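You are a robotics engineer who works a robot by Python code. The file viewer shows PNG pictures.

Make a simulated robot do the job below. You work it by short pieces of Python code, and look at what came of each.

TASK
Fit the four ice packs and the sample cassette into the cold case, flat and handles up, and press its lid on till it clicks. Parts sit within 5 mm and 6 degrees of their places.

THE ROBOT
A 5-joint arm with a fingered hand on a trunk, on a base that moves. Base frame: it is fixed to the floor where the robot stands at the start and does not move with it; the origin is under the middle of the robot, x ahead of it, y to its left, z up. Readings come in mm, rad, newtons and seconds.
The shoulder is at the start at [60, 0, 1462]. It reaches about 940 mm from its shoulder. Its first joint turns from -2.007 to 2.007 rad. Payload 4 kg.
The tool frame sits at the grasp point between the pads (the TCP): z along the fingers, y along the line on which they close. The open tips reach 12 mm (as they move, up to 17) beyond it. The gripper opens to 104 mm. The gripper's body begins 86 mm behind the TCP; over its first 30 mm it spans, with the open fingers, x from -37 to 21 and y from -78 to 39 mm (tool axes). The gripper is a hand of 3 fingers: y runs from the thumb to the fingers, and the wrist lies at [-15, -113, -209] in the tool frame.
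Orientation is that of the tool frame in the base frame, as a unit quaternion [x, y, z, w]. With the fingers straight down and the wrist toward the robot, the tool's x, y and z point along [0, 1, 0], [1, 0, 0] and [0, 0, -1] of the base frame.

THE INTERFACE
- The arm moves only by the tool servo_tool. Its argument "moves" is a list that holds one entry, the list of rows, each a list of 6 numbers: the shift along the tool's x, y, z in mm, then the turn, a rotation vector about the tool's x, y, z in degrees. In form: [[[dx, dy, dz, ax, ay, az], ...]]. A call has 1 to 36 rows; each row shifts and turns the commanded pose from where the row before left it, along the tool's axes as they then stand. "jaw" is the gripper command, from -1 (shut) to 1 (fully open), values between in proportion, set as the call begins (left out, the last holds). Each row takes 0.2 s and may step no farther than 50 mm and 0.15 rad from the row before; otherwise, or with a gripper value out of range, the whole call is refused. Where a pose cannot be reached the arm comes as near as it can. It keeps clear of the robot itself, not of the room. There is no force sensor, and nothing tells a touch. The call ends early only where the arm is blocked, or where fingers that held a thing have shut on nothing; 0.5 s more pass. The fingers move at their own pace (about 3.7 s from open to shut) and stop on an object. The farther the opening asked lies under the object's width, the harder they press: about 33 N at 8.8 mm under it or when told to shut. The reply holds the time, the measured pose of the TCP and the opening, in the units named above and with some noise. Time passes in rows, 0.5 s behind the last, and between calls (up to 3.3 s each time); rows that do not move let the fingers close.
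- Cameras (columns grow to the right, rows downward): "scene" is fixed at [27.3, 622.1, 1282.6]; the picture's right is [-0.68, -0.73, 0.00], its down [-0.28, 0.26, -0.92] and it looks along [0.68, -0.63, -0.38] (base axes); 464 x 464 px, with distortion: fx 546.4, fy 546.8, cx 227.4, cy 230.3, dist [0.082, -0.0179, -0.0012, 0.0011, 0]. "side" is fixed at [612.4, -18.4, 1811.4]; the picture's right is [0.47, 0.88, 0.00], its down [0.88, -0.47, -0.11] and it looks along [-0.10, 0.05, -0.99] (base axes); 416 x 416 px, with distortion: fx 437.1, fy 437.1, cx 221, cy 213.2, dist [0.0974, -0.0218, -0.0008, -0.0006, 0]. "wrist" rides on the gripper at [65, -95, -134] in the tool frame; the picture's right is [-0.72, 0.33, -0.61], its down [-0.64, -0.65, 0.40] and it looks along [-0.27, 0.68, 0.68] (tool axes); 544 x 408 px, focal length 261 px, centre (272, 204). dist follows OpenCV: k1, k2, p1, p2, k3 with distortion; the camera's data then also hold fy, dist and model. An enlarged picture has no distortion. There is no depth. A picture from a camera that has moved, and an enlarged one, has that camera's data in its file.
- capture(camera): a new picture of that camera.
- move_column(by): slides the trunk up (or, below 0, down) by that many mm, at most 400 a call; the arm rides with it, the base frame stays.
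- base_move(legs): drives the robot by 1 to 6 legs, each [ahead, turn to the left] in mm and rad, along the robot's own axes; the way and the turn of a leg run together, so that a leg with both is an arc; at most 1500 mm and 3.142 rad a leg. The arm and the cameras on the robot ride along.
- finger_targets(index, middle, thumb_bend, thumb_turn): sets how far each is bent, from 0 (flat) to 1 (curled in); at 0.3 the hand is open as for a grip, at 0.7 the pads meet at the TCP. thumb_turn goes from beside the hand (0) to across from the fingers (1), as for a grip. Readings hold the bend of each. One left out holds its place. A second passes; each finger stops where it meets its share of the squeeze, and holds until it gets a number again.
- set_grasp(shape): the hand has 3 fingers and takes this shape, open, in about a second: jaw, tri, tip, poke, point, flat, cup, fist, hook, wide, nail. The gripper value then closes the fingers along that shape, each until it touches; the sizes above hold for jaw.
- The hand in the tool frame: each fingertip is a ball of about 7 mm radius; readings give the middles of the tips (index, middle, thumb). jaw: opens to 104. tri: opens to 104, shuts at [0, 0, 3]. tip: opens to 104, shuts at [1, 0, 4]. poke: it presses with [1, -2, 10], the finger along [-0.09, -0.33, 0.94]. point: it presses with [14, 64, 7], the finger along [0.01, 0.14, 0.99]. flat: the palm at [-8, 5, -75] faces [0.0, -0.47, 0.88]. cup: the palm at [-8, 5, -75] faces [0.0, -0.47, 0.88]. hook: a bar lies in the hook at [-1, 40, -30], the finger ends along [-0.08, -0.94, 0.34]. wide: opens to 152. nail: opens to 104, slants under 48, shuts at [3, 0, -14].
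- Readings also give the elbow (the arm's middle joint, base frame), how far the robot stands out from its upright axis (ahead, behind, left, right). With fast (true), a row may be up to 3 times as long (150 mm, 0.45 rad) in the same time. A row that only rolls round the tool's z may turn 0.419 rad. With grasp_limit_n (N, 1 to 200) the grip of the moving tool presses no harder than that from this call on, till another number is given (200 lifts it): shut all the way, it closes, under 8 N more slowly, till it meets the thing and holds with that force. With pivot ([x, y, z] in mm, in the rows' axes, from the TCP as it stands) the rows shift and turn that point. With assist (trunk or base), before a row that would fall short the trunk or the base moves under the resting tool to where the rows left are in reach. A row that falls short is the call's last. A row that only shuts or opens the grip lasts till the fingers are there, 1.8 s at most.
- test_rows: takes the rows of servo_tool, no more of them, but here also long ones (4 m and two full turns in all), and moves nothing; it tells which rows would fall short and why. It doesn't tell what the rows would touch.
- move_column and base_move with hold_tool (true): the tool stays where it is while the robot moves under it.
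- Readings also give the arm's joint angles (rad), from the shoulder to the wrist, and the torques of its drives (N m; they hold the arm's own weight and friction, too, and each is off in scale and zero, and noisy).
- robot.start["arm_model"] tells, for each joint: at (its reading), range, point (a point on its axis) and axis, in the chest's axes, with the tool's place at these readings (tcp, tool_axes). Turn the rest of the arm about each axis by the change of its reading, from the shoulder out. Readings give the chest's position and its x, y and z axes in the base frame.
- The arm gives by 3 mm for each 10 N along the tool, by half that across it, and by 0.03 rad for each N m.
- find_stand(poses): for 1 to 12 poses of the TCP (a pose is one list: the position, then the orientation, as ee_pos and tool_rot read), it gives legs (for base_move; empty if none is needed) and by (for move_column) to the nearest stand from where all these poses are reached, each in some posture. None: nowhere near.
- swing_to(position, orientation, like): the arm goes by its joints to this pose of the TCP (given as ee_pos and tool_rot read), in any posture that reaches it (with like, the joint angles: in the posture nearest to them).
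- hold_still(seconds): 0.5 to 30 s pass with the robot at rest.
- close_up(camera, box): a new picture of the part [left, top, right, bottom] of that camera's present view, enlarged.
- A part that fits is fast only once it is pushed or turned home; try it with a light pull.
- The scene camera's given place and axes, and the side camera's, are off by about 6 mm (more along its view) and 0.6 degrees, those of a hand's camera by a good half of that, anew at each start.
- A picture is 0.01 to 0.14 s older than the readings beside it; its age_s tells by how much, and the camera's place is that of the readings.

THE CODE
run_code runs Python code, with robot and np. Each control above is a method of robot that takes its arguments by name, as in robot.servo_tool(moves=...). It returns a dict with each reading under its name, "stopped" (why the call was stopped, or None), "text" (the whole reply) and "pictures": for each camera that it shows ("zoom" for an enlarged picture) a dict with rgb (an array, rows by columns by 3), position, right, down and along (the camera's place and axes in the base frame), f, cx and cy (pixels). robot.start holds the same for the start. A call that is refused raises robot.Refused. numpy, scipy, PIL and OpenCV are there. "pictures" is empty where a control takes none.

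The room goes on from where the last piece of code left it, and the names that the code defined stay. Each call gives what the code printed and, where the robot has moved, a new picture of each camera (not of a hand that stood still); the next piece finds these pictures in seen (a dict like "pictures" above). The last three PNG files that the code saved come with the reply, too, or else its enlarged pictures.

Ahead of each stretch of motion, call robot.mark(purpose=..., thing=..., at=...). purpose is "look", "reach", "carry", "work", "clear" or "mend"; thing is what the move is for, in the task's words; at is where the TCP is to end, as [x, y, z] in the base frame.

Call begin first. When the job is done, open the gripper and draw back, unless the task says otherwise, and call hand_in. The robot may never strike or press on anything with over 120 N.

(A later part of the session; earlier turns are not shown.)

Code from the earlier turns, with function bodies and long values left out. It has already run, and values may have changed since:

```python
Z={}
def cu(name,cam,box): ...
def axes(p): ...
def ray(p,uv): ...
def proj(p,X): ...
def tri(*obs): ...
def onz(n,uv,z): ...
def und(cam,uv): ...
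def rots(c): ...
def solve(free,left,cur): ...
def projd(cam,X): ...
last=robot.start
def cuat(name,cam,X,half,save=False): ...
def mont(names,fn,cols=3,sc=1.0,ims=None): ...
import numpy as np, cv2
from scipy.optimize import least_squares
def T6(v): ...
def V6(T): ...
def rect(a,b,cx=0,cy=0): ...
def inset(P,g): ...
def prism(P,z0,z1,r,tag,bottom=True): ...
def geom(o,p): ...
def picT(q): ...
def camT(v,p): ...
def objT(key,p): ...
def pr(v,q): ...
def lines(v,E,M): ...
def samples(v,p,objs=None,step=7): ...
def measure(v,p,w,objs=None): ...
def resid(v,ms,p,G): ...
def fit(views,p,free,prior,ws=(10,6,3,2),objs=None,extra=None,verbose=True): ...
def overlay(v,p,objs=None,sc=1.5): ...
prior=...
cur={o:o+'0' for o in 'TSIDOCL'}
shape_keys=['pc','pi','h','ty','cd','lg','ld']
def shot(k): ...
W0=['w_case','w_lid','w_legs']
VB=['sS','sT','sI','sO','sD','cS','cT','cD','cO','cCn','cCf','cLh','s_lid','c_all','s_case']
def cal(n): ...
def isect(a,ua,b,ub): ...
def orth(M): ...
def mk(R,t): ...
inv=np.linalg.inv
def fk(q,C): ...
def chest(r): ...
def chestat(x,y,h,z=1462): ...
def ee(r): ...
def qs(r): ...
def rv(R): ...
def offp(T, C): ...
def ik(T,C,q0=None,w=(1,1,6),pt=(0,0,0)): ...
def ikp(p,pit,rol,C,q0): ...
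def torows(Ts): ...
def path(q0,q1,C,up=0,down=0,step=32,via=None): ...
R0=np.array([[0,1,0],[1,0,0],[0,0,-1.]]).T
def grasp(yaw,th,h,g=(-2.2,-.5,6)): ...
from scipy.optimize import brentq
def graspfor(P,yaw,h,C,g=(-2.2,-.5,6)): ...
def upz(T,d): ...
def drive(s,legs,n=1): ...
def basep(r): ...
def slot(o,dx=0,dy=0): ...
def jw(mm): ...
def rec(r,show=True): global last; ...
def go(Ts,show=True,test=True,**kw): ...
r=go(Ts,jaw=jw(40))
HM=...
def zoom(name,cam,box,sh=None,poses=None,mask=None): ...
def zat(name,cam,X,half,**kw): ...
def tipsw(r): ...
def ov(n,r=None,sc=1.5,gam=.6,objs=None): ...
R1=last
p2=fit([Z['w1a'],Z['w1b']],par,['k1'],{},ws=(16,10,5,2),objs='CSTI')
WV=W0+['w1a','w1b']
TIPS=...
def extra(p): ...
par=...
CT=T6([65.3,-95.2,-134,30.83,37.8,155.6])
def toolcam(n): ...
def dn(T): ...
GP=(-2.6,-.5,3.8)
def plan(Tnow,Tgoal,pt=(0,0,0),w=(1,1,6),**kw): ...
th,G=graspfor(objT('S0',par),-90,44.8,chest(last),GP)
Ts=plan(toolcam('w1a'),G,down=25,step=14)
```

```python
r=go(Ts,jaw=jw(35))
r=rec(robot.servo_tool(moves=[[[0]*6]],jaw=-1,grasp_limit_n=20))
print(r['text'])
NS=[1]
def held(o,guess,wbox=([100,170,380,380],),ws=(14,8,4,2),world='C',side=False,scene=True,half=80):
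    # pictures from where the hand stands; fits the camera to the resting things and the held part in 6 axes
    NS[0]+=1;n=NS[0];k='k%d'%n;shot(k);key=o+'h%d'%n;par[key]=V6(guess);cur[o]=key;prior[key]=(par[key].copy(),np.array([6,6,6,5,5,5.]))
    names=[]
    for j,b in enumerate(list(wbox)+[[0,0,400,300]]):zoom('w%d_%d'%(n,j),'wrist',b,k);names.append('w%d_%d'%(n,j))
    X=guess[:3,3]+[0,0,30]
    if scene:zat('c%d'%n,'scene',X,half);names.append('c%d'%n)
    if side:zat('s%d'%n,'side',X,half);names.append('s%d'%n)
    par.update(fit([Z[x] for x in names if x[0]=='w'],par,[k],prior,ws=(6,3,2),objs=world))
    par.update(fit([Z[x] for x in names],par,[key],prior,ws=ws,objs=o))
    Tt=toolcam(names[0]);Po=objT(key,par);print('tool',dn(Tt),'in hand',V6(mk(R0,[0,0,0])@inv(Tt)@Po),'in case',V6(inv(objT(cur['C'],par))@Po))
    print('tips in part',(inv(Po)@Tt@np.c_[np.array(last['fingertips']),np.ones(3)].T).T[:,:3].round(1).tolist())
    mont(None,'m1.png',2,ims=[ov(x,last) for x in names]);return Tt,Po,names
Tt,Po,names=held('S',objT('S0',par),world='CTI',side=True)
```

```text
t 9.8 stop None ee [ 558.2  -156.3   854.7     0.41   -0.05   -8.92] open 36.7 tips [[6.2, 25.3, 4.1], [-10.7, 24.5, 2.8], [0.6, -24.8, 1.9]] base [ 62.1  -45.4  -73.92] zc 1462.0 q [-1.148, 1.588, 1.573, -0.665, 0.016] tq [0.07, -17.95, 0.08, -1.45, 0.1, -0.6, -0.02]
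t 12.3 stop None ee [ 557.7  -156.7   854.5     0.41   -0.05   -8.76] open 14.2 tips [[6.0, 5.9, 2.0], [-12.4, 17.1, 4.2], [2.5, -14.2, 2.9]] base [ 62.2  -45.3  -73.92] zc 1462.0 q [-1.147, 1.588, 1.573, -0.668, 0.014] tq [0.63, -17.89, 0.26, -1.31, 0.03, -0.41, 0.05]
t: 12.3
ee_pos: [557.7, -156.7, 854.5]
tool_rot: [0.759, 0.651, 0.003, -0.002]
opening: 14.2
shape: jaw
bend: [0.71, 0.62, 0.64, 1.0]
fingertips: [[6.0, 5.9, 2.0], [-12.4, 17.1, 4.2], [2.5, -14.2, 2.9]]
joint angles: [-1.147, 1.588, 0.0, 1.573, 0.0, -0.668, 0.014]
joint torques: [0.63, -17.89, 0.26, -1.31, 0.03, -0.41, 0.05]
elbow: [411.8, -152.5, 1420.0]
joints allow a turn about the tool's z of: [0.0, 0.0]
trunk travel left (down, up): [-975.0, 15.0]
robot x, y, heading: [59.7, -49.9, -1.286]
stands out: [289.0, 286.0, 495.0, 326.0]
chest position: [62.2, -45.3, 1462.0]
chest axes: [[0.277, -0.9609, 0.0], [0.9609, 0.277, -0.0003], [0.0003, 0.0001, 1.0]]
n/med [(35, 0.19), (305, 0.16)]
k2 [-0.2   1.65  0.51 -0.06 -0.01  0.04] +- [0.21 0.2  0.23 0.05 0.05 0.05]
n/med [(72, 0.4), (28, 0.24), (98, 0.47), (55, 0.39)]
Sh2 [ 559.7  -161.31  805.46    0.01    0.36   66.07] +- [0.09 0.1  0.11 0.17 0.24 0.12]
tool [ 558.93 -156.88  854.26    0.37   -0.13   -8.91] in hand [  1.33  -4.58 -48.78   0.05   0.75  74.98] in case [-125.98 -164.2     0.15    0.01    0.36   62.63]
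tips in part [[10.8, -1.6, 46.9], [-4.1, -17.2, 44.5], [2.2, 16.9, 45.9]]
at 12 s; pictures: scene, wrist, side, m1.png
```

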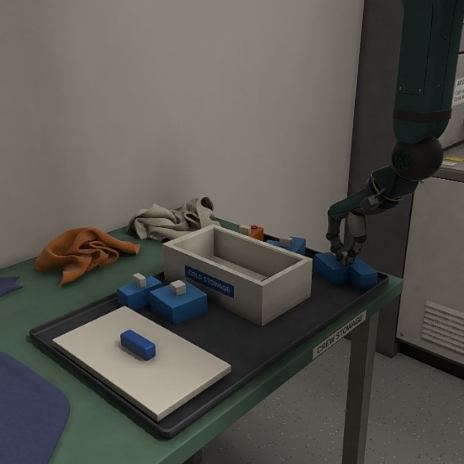

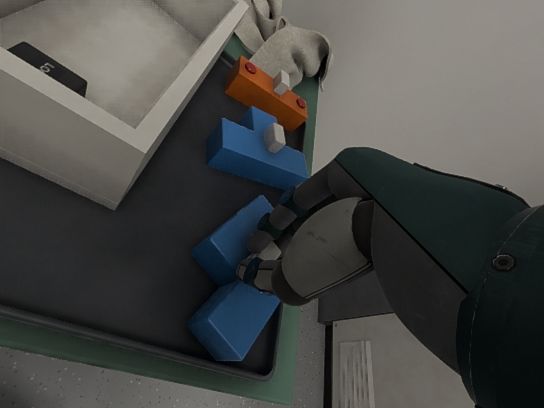

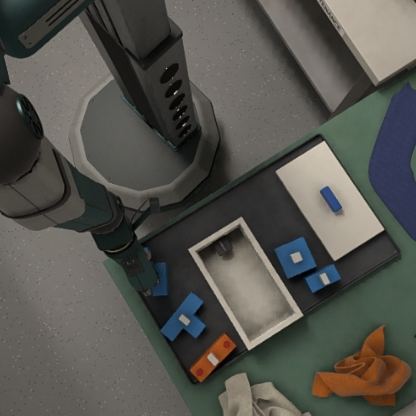

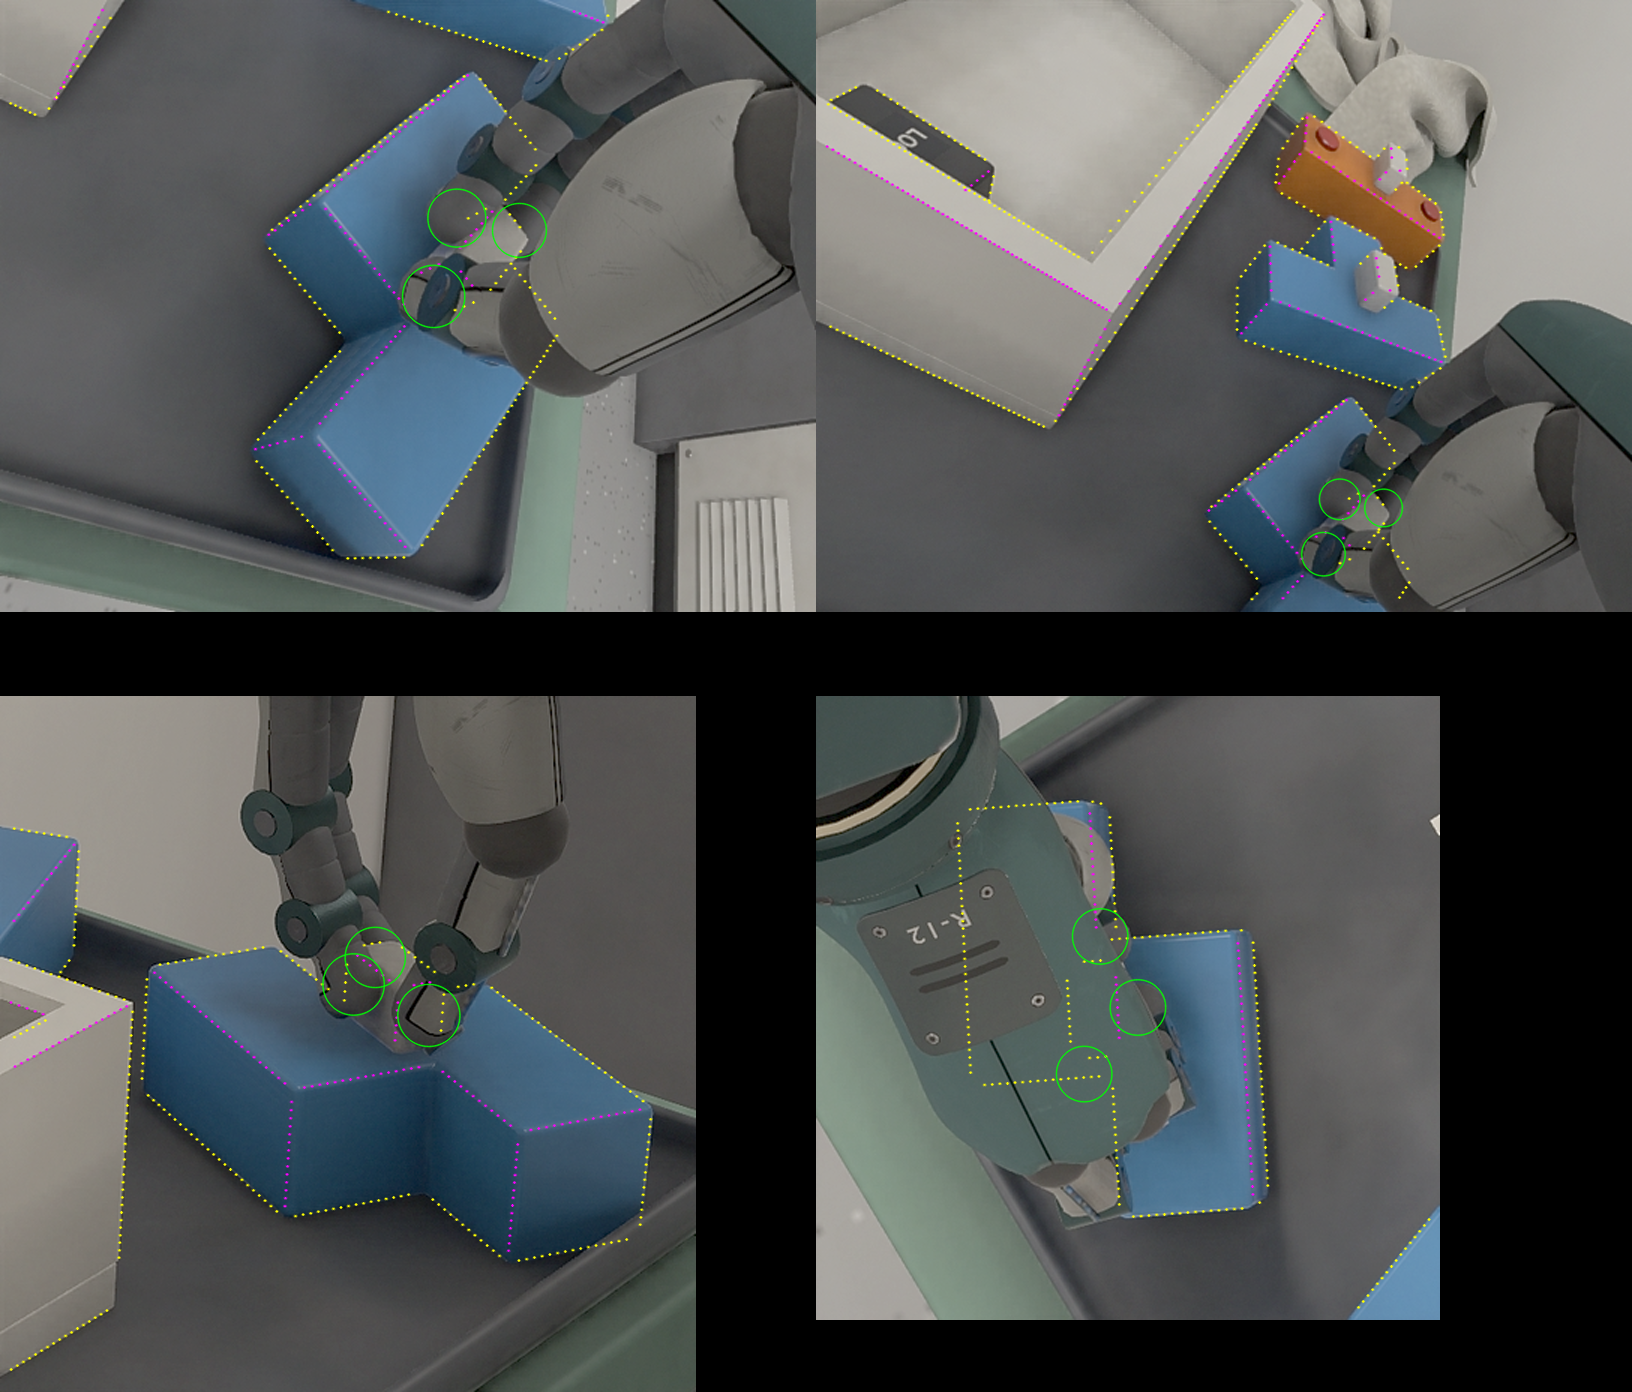

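```python
zoom('wz','wrist',[222,215,313,295],'k2');zat('cz','scene',ee(last)[:3,3],30)
g=lambda n:cv2.resize((255*(Z[n]['rgb']/255.)**.5).astype(np.uint8),None,fx=1.6,fy=1.6,interpolation=cv2.INTER_CUBIC)
mont(None,'m1.png',2,ims=[g('wz'),ov('wz',last,1.6,.5),g('cz'),ov('cz',last,1.6,.5)])
Tt,Po,names=held('S',Po,world='CTI',side=True,ws=(4,2))
mont(None,'m1.png',2,ims=[g('wz'),ov('wz',last,1.6,.5),g('cz'),ov('cz',last,1.6,.5)])
```

```text
n/med [(35, 0.17), (303, 0.16)]
k3 [-0.21  1.66  0.51 -0.06 -0.02  0.05] +- [0.21 0.2  0.22 0.05 0.05 0.05]
n/med [(71, 0.39), (28, 0.27), (99, 0.4), (54, 0.43)]
Sh3 [ 559.69 -161.28  805.45    0.12    0.4    65.99] +- [0.09 0.1  0.1  0.16 0.24 0.11]
tool [ 558.93 -156.87  854.25    0.37   -0.13   -8.91] in hand [  1.32  -4.56 -48.77   0.15   0.79  74.9 ] in case [-125.98 -164.17    0.14    0.12    0.4    62.55]
tips in part [[10.7, -1.5, 46.9], [-4.1, -17.2, 44.6], [2.1, 16.9, 45.9]]
at 12 s; pictures: m1.png
```

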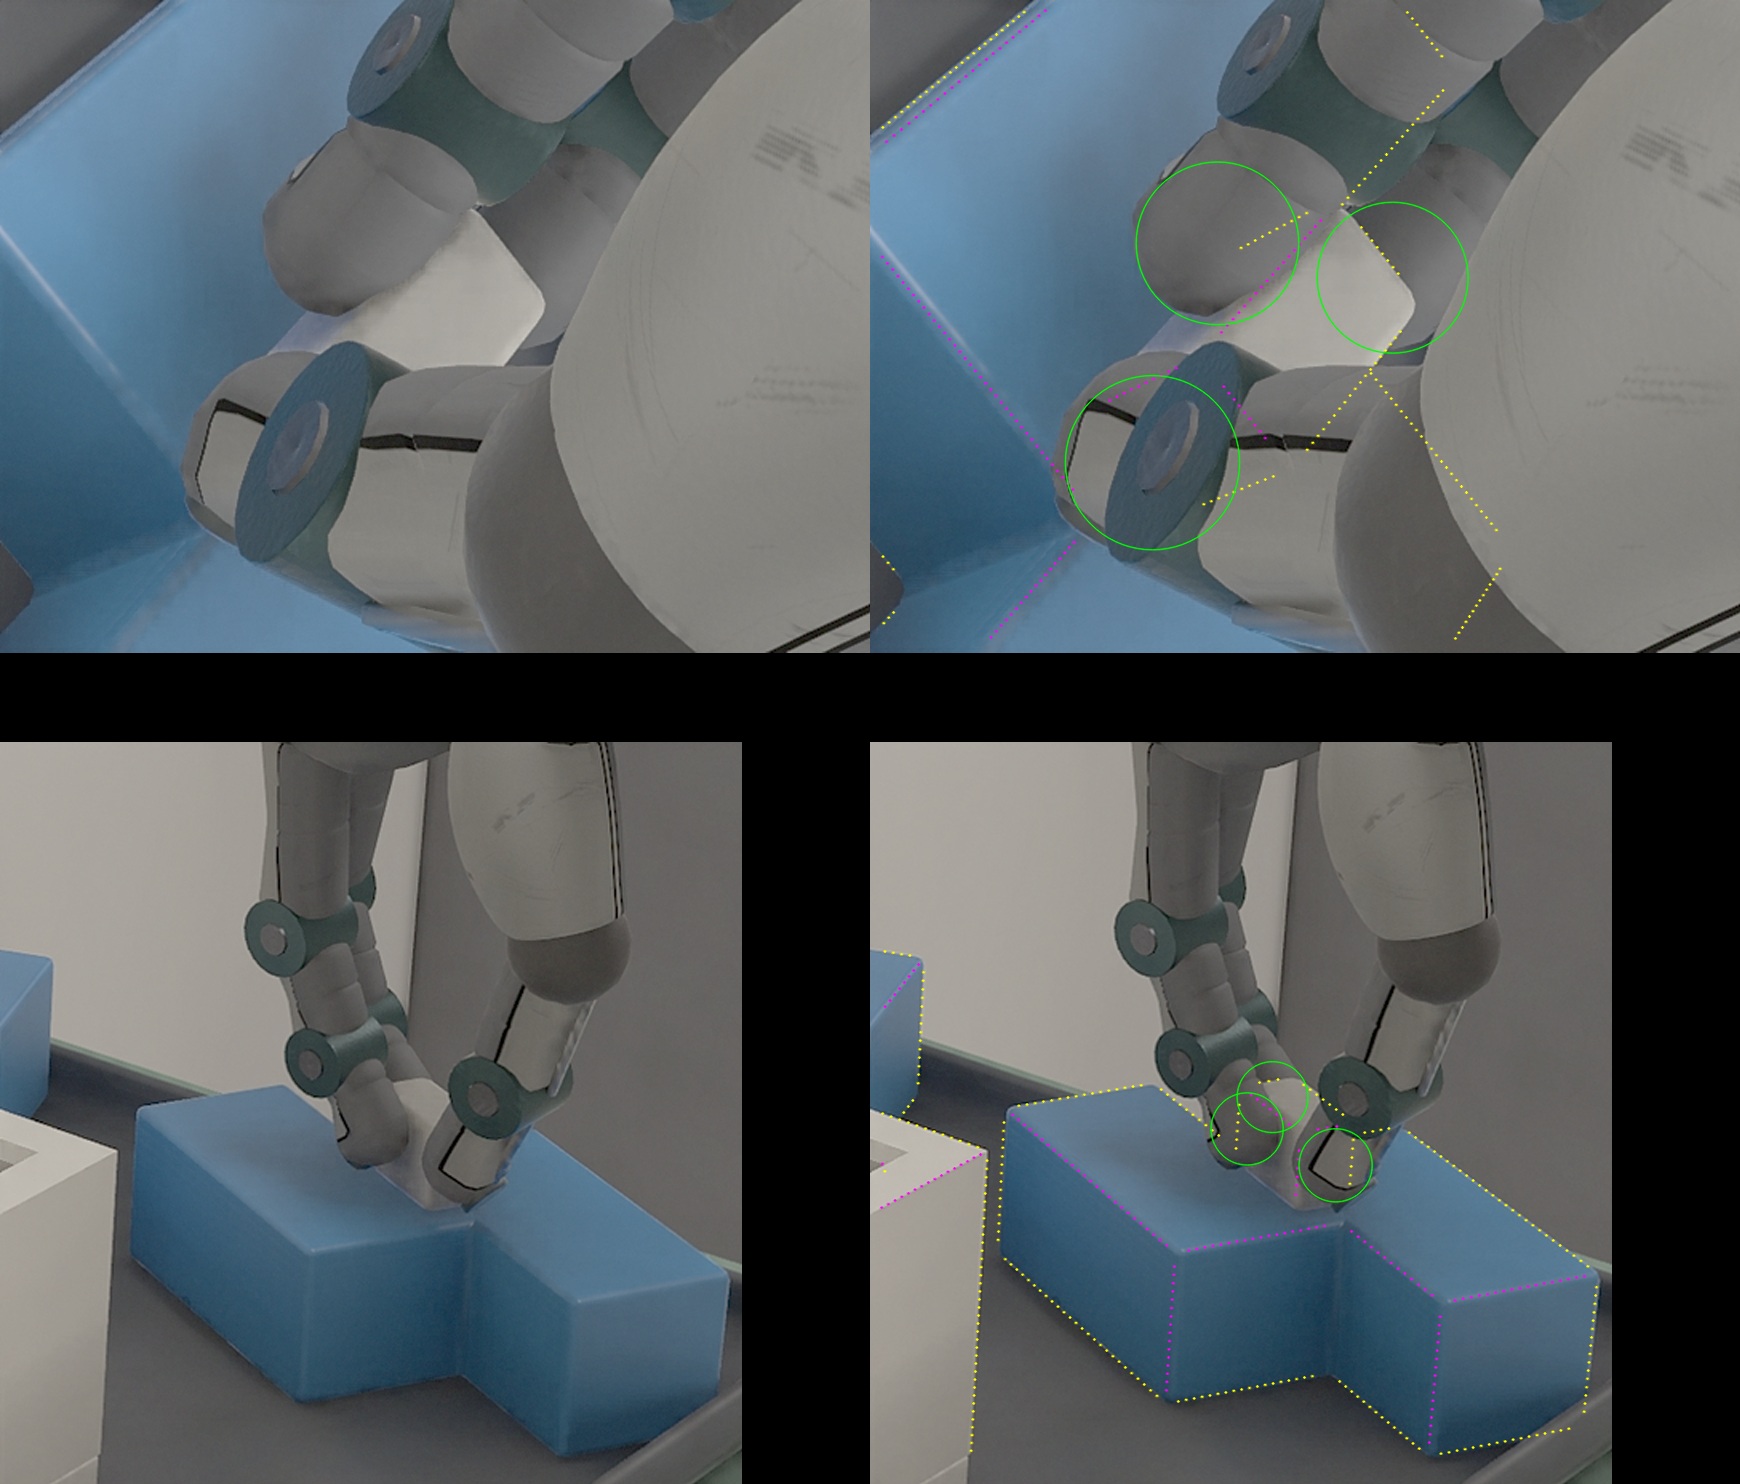

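```python
IH=inv(Tt)@Po
PS=slot('S')@T6([0,0,0,0,0,180]);Gp=PS@inv(IH)
robot.mark(purpose='carry',thing='S-shaped ice pack',at=Gp[:3,3].round().tolist())
r=go(plan(Tt,upz(Tt,20),step=9))
Tt,Po,names=held('S',ee(last)@IH,world='CTI',side=True,ws=(8,4,2))
```

```text
ik [-1.15  1.53  1.64 -0.67  0.01] [ 0.  0. -0. -0.  0. -0.]
t 13.5 stop None ee [ 559.1  -156.4   873.9     0.41   -0.05   -8.92] open 12.5 tips [[6.0, 5.9, 2.0], [-13.5, 16.6, 5.1], [2.0, -13.1, 1.7]] base [ 62.3  -45.5  -73.92] zc 1462.0 q [-1.147, 1.529, 1.639, -0.672, 0.016] tq [0.54, -19.23, -0.11, -1.93, 0.01, -0.74, -0.03]
n/med [(42, 0.2), (307, 0.18)]
k4 [-0.62  0.61 -0.02  0.12 -0.03  0.14] +- [0.23 0.2  0.24 0.04 0.05 0.05]
n/med [(77, 0.48), (27, 0.32), (102, 0.4), (66, 0.31)]
Sh4 [ 558.5  -159.39  824.96    2.94   -1.29   64.58] +- [0.07 0.08 0.09 0.14 0.21 0.1 ]
tool [ 558.72 -156.71  874.22    0.53   -0.08   -8.93] in hand [  0.14  -3.13 -49.24   2.86  -0.76  73.5 ] in case [-127.06 -162.21   19.65    2.94   -1.29   61.14]
tips in part [[11.0, -0.6, 47.2], [-4.7, -16.5, 45.1], [1.8, 16.5, 46.8]]
at 14 s; pictures: scene, wrist, side, m1.png
```

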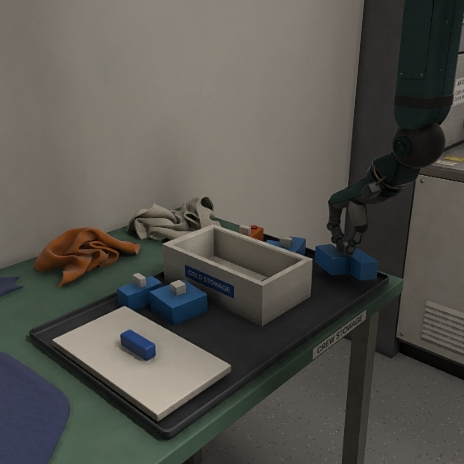

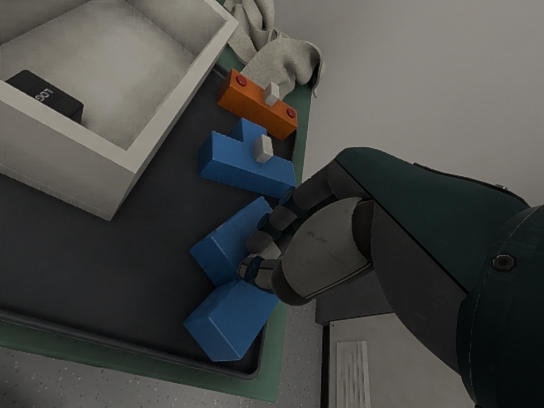

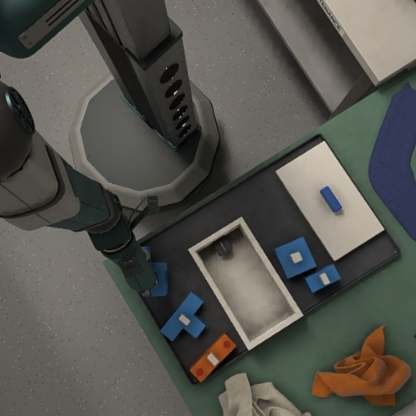

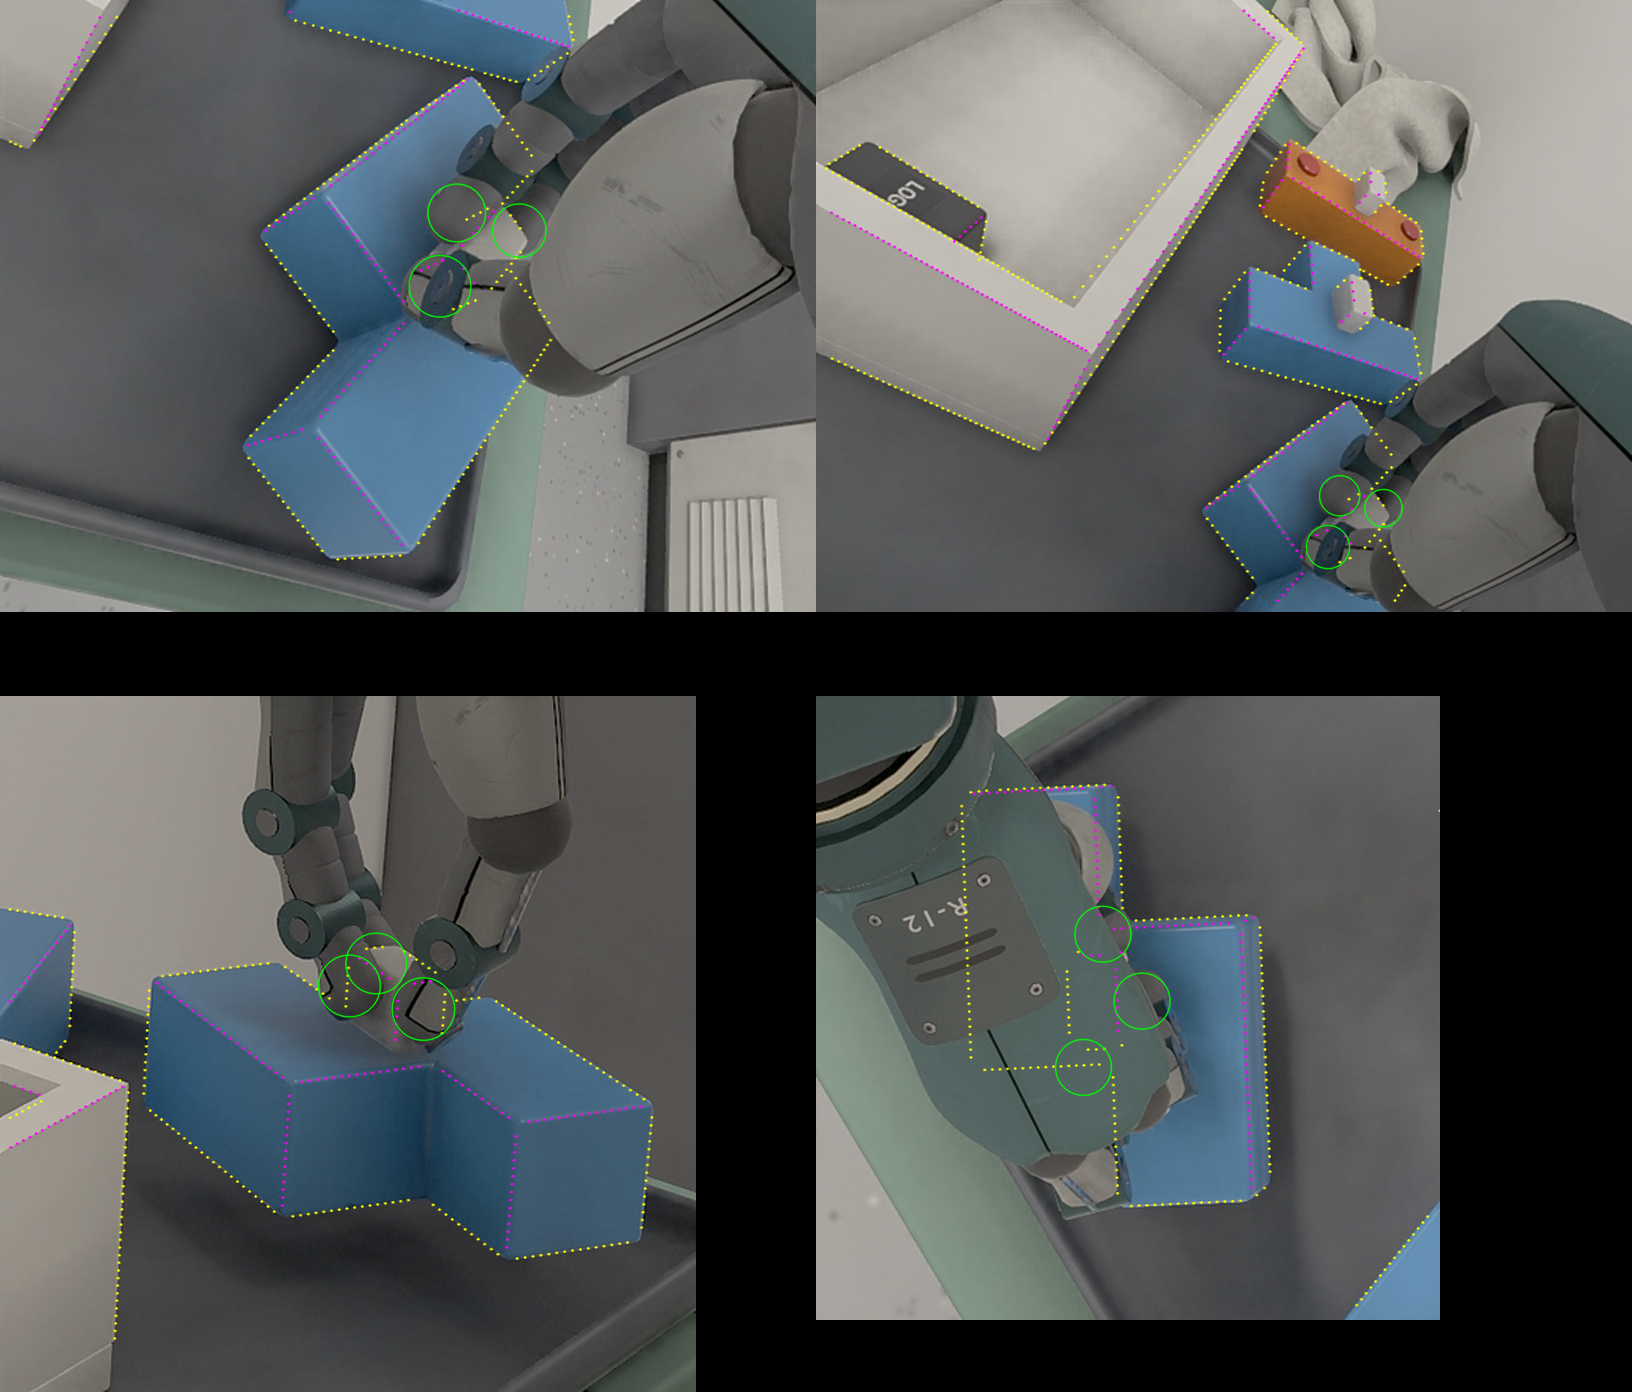

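```python
IH=inv(Tt)@Po
r=rec(robot.hold_still(seconds=1.5))
Tt,Po,names=held('S',ee(last)@IH,world='CTI',side=True,ws=(6,4,2))
IH=inv(Tt)@Po;Gp=PS@inv(IH);print(dn(Gp))
for y in(-500,-520,-550):print(y,brentq(lambda x:offp(Gp,chestat(x,y,4.7)),300,1300))
import os;os.remove('m1.png')
```

```text
t 15.0 stop None ee [ 559.   -156.3   873.8     0.41   -0.05   -8.92] open 12.5 tips [[5.8, 4.6, 2.4], [-10.3, 17.9, 5.4], [-1.2, -13.1, 2.4]] base [ 62.3  -45.5  -73.92] zc 1462.0 q [-1.147, 1.529, 1.639, -0.672, 0.016] tq [0.12, -19.84, 0.14, -1.64, 0.08, -0.83, -0.03]
n/med [(44, 0.19), (307, 0.18)]
k5 [-0.54  0.49 -0.01  0.12 -0.03  0.15] +- [0.23 0.2  0.23 0.04 0.05 0.05]
n/med [(40, 0.67), (26, 0.5), (69, 0.28), (31, 1.05)]
Sh5 [ 557.38 -160.11  824.98    3.27   -0.12   69.48] +- [0.15 0.15 0.13 0.18 0.27 0.25]
tool [ 558.7  -156.69  874.09    0.54   -0.07   -8.93] in hand [ -0.83  -4.04 -49.07   3.23   0.42  78.41] in case [-128.22 -162.86   19.67    3.27   -0.12   66.04]
tips in part [[10.4, -0.7, 46.9], [-2.7, -17.1, 44.7], [-0.0, 15.2, 45.9]]
[672.01   7.16 866.13  -0.24  -3.25 105.05]
-500 759.90877677548
-520 765.1770823967519
-550 773.0795408286599
at 15 s; pictures: scene, wrist, side, 073_zoom.png, 074_zoom.png, 075_zoom.png
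```

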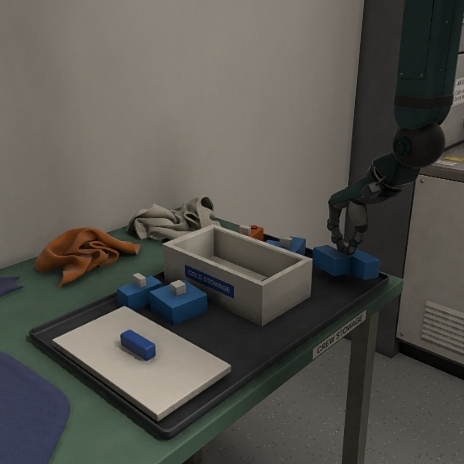

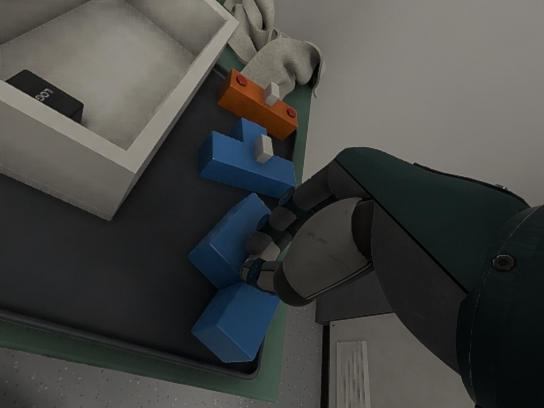

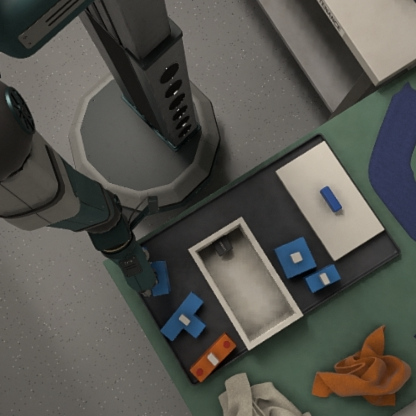

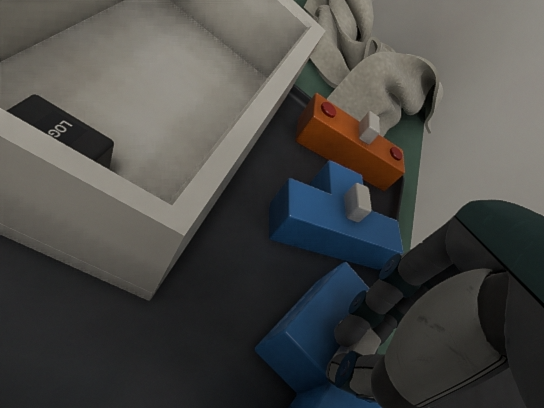

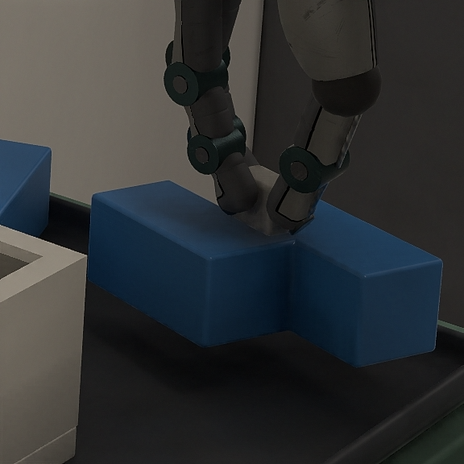

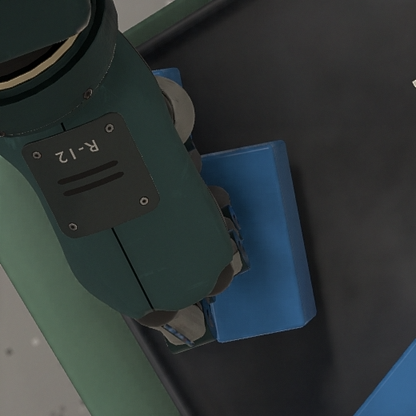

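```python
Tt,Po,names=held('S',Po,world='CTI',side=True);IH=inv(Tt)@Po
print(last['bend'])
r=rec(robot.hold_still(seconds=1.0));print(last['bend'])
Tt,Po,names=held('S',ee(last)@IH,world='CTI',side=True);IH=inv(Tt)@Po
```

```text
n/med [(43, 0.22), (308, 0.18)]
k6 [-0.55  0.49 -0.01  0.12 -0.04  0.15] +- [0.23 0.2  0.23 0.04 0.05 0.05]
n/med [(80, 0.38), (29, 0.21), (104, 0.31), (55, 0.38)]
Sh6 [ 558.24 -159.35  824.81    3.21   -1.72   72.6 ] +- [0.08 0.09 0.09 0.14 0.19 0.12]
tool [ 558.7  -156.69  874.08    0.54   -0.07   -8.93] in hand [ -0.09  -3.16 -49.24   3.2   -1.17  81.53] in case [-127.32 -162.15   19.5     3.21   -1.72   69.16]
tips in part [[10.5, -0.7, 46.7], [-3.5, -16.4, 44.9], [1.0, 15.7, 46.0]]
[0.71, 0.61, 0.64, 1.0]
t 16.0 stop None ee [ 559.   -156.3   873.8     0.41   -0.05   -8.92] open 13.0 tips [[5.8, 4.6, 2.4], [-10.3, 17.9, 5.4], [-1.2, -13.1, 2.4]] base [ 62.3  -45.5  -73.92] zc 1462.0 q [-1.147, 1.529, 1.639, -0.672, 0.016] tq [0.3, -19.57, 0.7, -2.02, 0.14, -0.85, -0.02]
[0.71, 0.61, 0.64, 1.0]
n/med [(43, 0.21), (305, 0.18)]
k7 [-0.58  0.51  0.05  0.12 -0.04  0.15] +- [0.23 0.2  0.23 0.04 0.05 0.05]
n/med [(80, 0.45), (28, 0.27), (102, 0.28), (57, 0.34)]
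Sh7 [ 558.5  -158.86  824.86    3.18   -2.34   72.83] +- [0.08 0.09 0.09 0.14 0.19 0.12]
tool [ 558.71 -156.7   874.12    0.53   -0.07   -8.93] in hand [  0.07  -2.63 -49.23   3.17  -1.8   81.76] in case [-127.03 -161.68   19.55    3.18   -2.34   69.39]
tips in part [[10.5, -0.7, 46.6], [-3.7, -16.3, 44.9], [1.0, 15.8, 46.0]]
at 16 s; pictures: scene, wrist, side, m1.png
```

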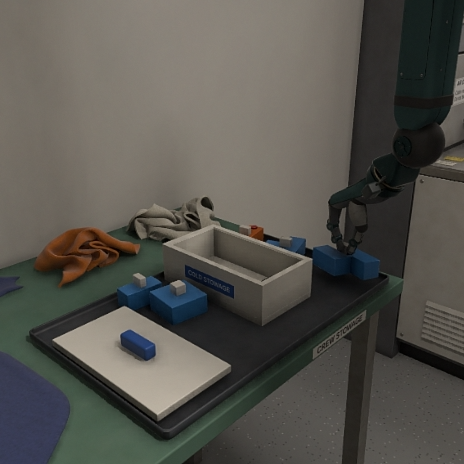

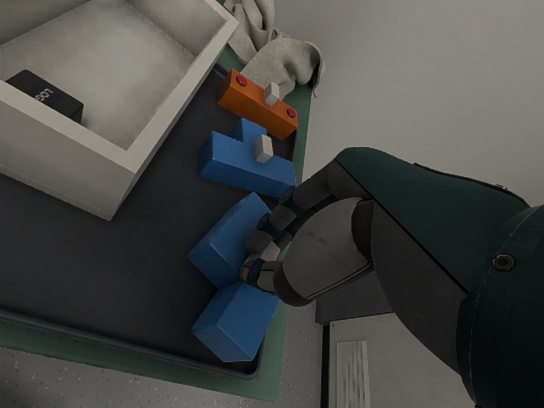

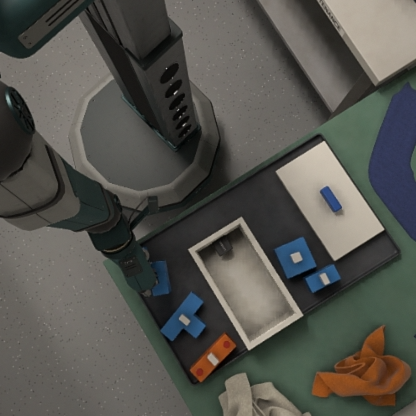

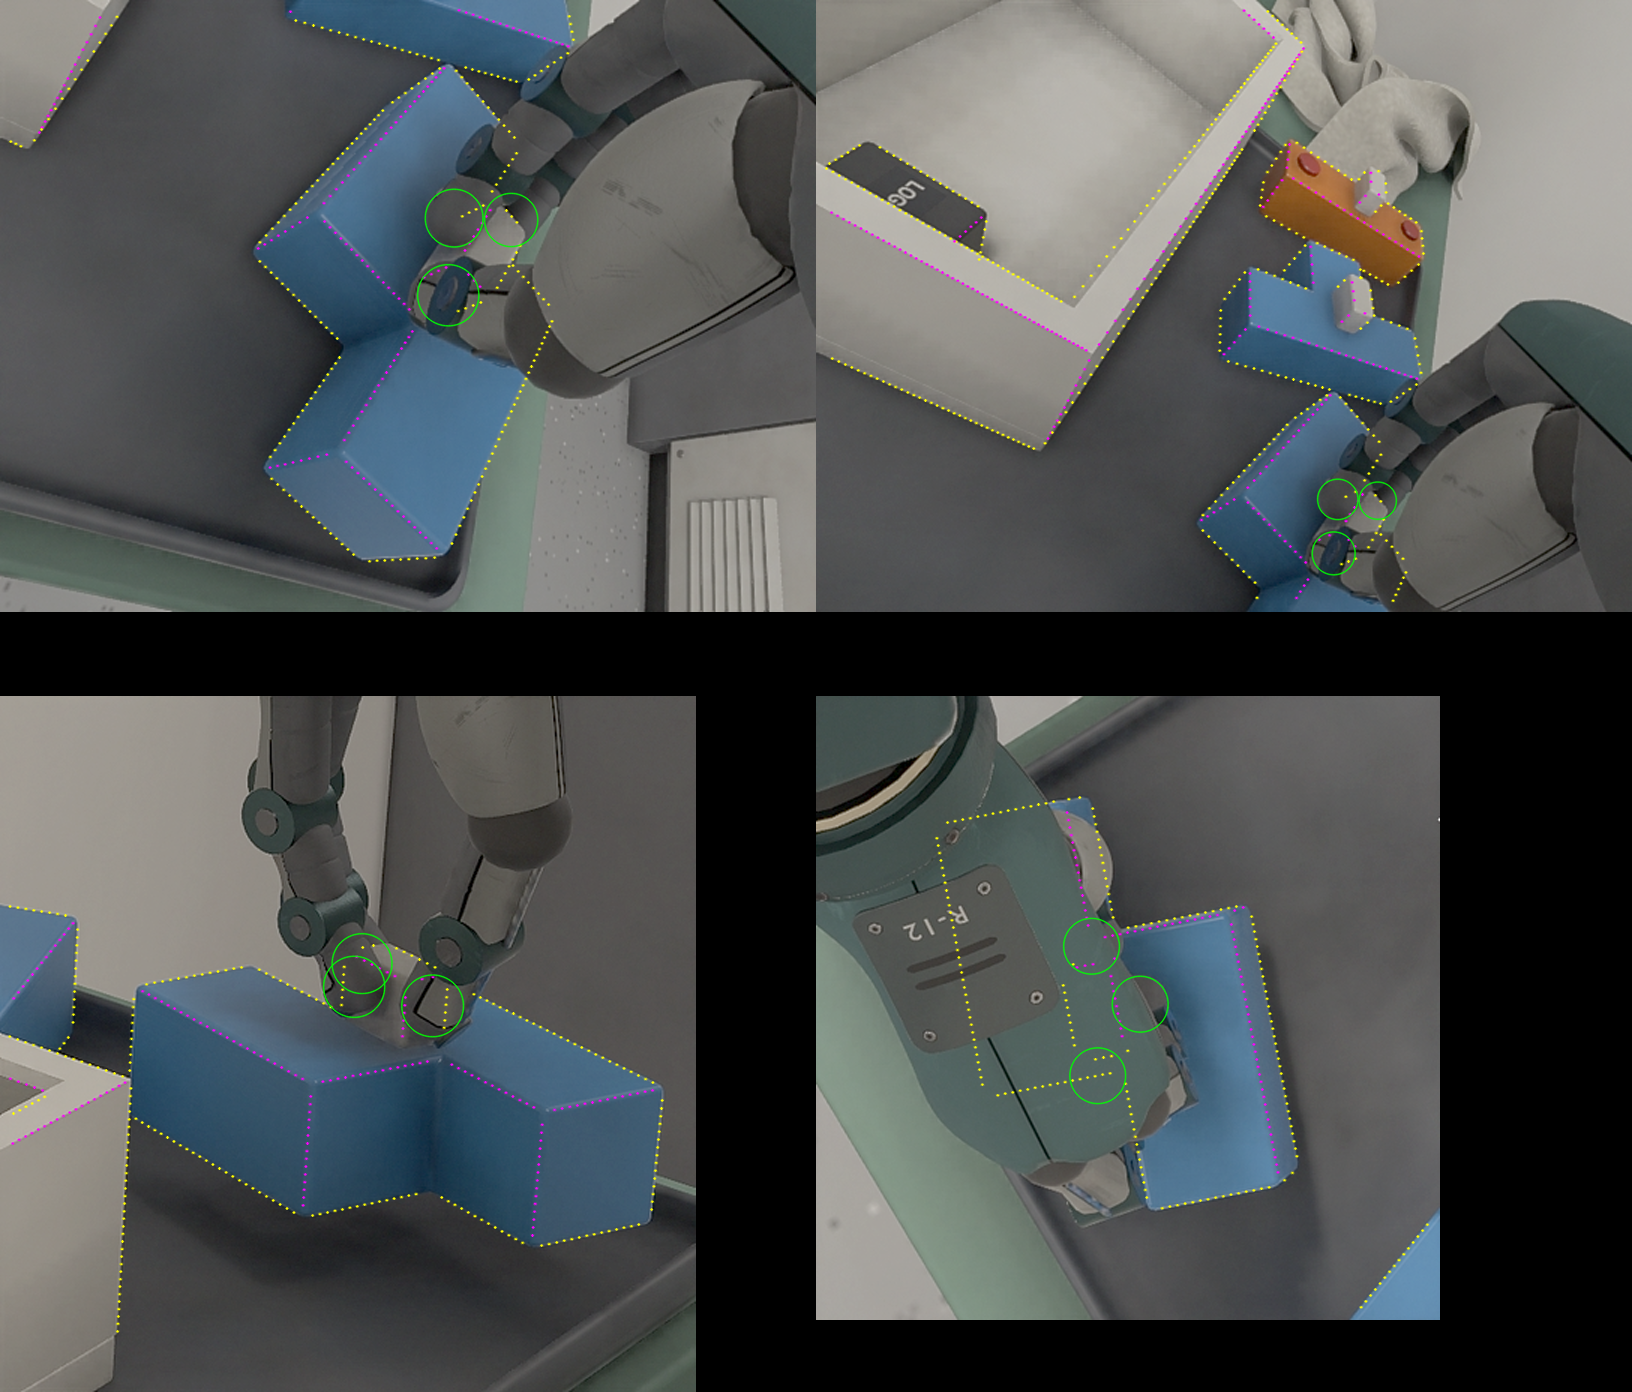

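```python
r=go(plan(Tt,upz(Tt,76),step=24))
Tt,Po,names=held('S',ee(last)@IH,world='CTI',side=True);IH=inv(Tt)@Po
Gp=PS@inv(IH);print(dn(Gp))
LEG=[np.array(p,float) for p in [(500,-171),(504,-221),(554,-217),(550,-167)]]
def clear(s,legs):
    P=drive(s,legs,20)
    return dict(leg=min(np.linalg.norm(P[:,:2]-c,axis=1).min() for c in LEG).round(),backleg=np.linalg.norm(P[:,:2]-[1020,-185],axis=1).min().round(),wall=(1107+.092*(-229-P[:,1])-P[:,0]).min().round(),rack=(P[:,1]+1050).min().round(),bench=(476-(423-P[:,0])*.082-P[:,1]).min().round())
def sas(s,g,R):
    a=np.radians(g[2]-s[2]);f=lambda x:[[x[0],0],[R*a,a],[x[1],0]]
    x=least_squares(lambda x:drive(s,f(x))[-1,:2]-g[:2],[0,0]).x;return [[float(u) for u in l] for l in f(x)]
y=-560;x=brentq(lambda x:offp(Gp,chestat(x,y,10)),300,1300);print(x)
for R in(400,420,450,500):
    legs=sas(basep(last),(x,y,10),R);print(np.array(legs).tolist(),clear(basep(last),legs))
```

```text
ik [-1.15  1.31  1.85 -0.66  0.02] [-0. -0.  0.  0. -0.  0.]
t 17.4 stop None ee [ 559.1  -158.    951.5     0.34   -0.14   -8.92] open 13.2 tips [[5.6, 6.2, 2.1], [-13.8, 16.9, 4.0], [0.9, -12.7, 2.0]] base [ 62.2  -45.5  -73.92] zc 1462.0 q [-1.143, 1.306, 1.852, -0.663, 0.012] tq [0.26, -18.97, -0.28, -2.24, 0.02, -0.68, -0.06]
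n/med [(66, 0.08), (341, 0.15)]
k8 [-0.75  0.04  0.35 -0.01 -0.02  0.06] +- [0.26 0.27 0.24 0.04 0.05 0.05]
n/med [(74, 0.71), (26, 0.53), (102, 0.29), (59, 0.26)]
Sh8 [ 558.36 -164.72  901.26    1.51    1.7    64.36] +- [0.08 0.08 0.08 0.13 0.19 0.11]
tool [ 558.79 -158.63  950.24    0.43   -0.08   -9.01] in hand [  0.46  -6.45 -48.93   1.47   2.13  73.36] in case [-127.52 -167.52   95.96    1.51    1.7    60.92]
tips in part [[11.4, -0.8, 47.3], [-4.0, -16.7, 45.3], [1.5, 15.9, 46.6]]
[671.6    6.35 866.16   1.62  -2.02 110.07]
856.6085244602851
[[288.62717659165077, 0.0], [585.8668279474629, 1.4646670698686572], [264.67393971167206, 0.0]] {'leg': np.float64(376.0), 'backleg': np.float64(409.0), 'wall': np.float64(281.0), 'rack': np.float64(438.0), 'bench': np.float64(506.0)}
[[270.6446017608011, 0.0], [615.160169344836, 1.4646670698686572], [246.69136488082245, 0.0]] {'leg': np.float64(371.0), 'backleg': np.float64(409.0), 'wall': np.float64(281.0), 'rack': np.float64(441.0), 'bench': np.float64(505.0)}
[[243.67073951452647, 0.0], [659.1001814408958, 1.4646670698686572], [219.7175026345481, 0.0]] {'leg': np.float64(362.0), 'backleg': np.float64(409.0), 'wall': np.float64(281.0), 'rack': np.float64(445.0), 'bench': np.float64(504.0)}
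[[198.71430243740247, 0.0], [732.3335349343287, 1.4646670698686572], [174.76106555742393, 0.0]] {'leg': np.float64(345.0), 'backleg': np.float64(409.0), 'wall': np.float64(281.0), 'rack': np.float64(452.0), 'bench': np.float64(502.0)}
at 17 s; pictures: scene, wrist, side, m1.png
```

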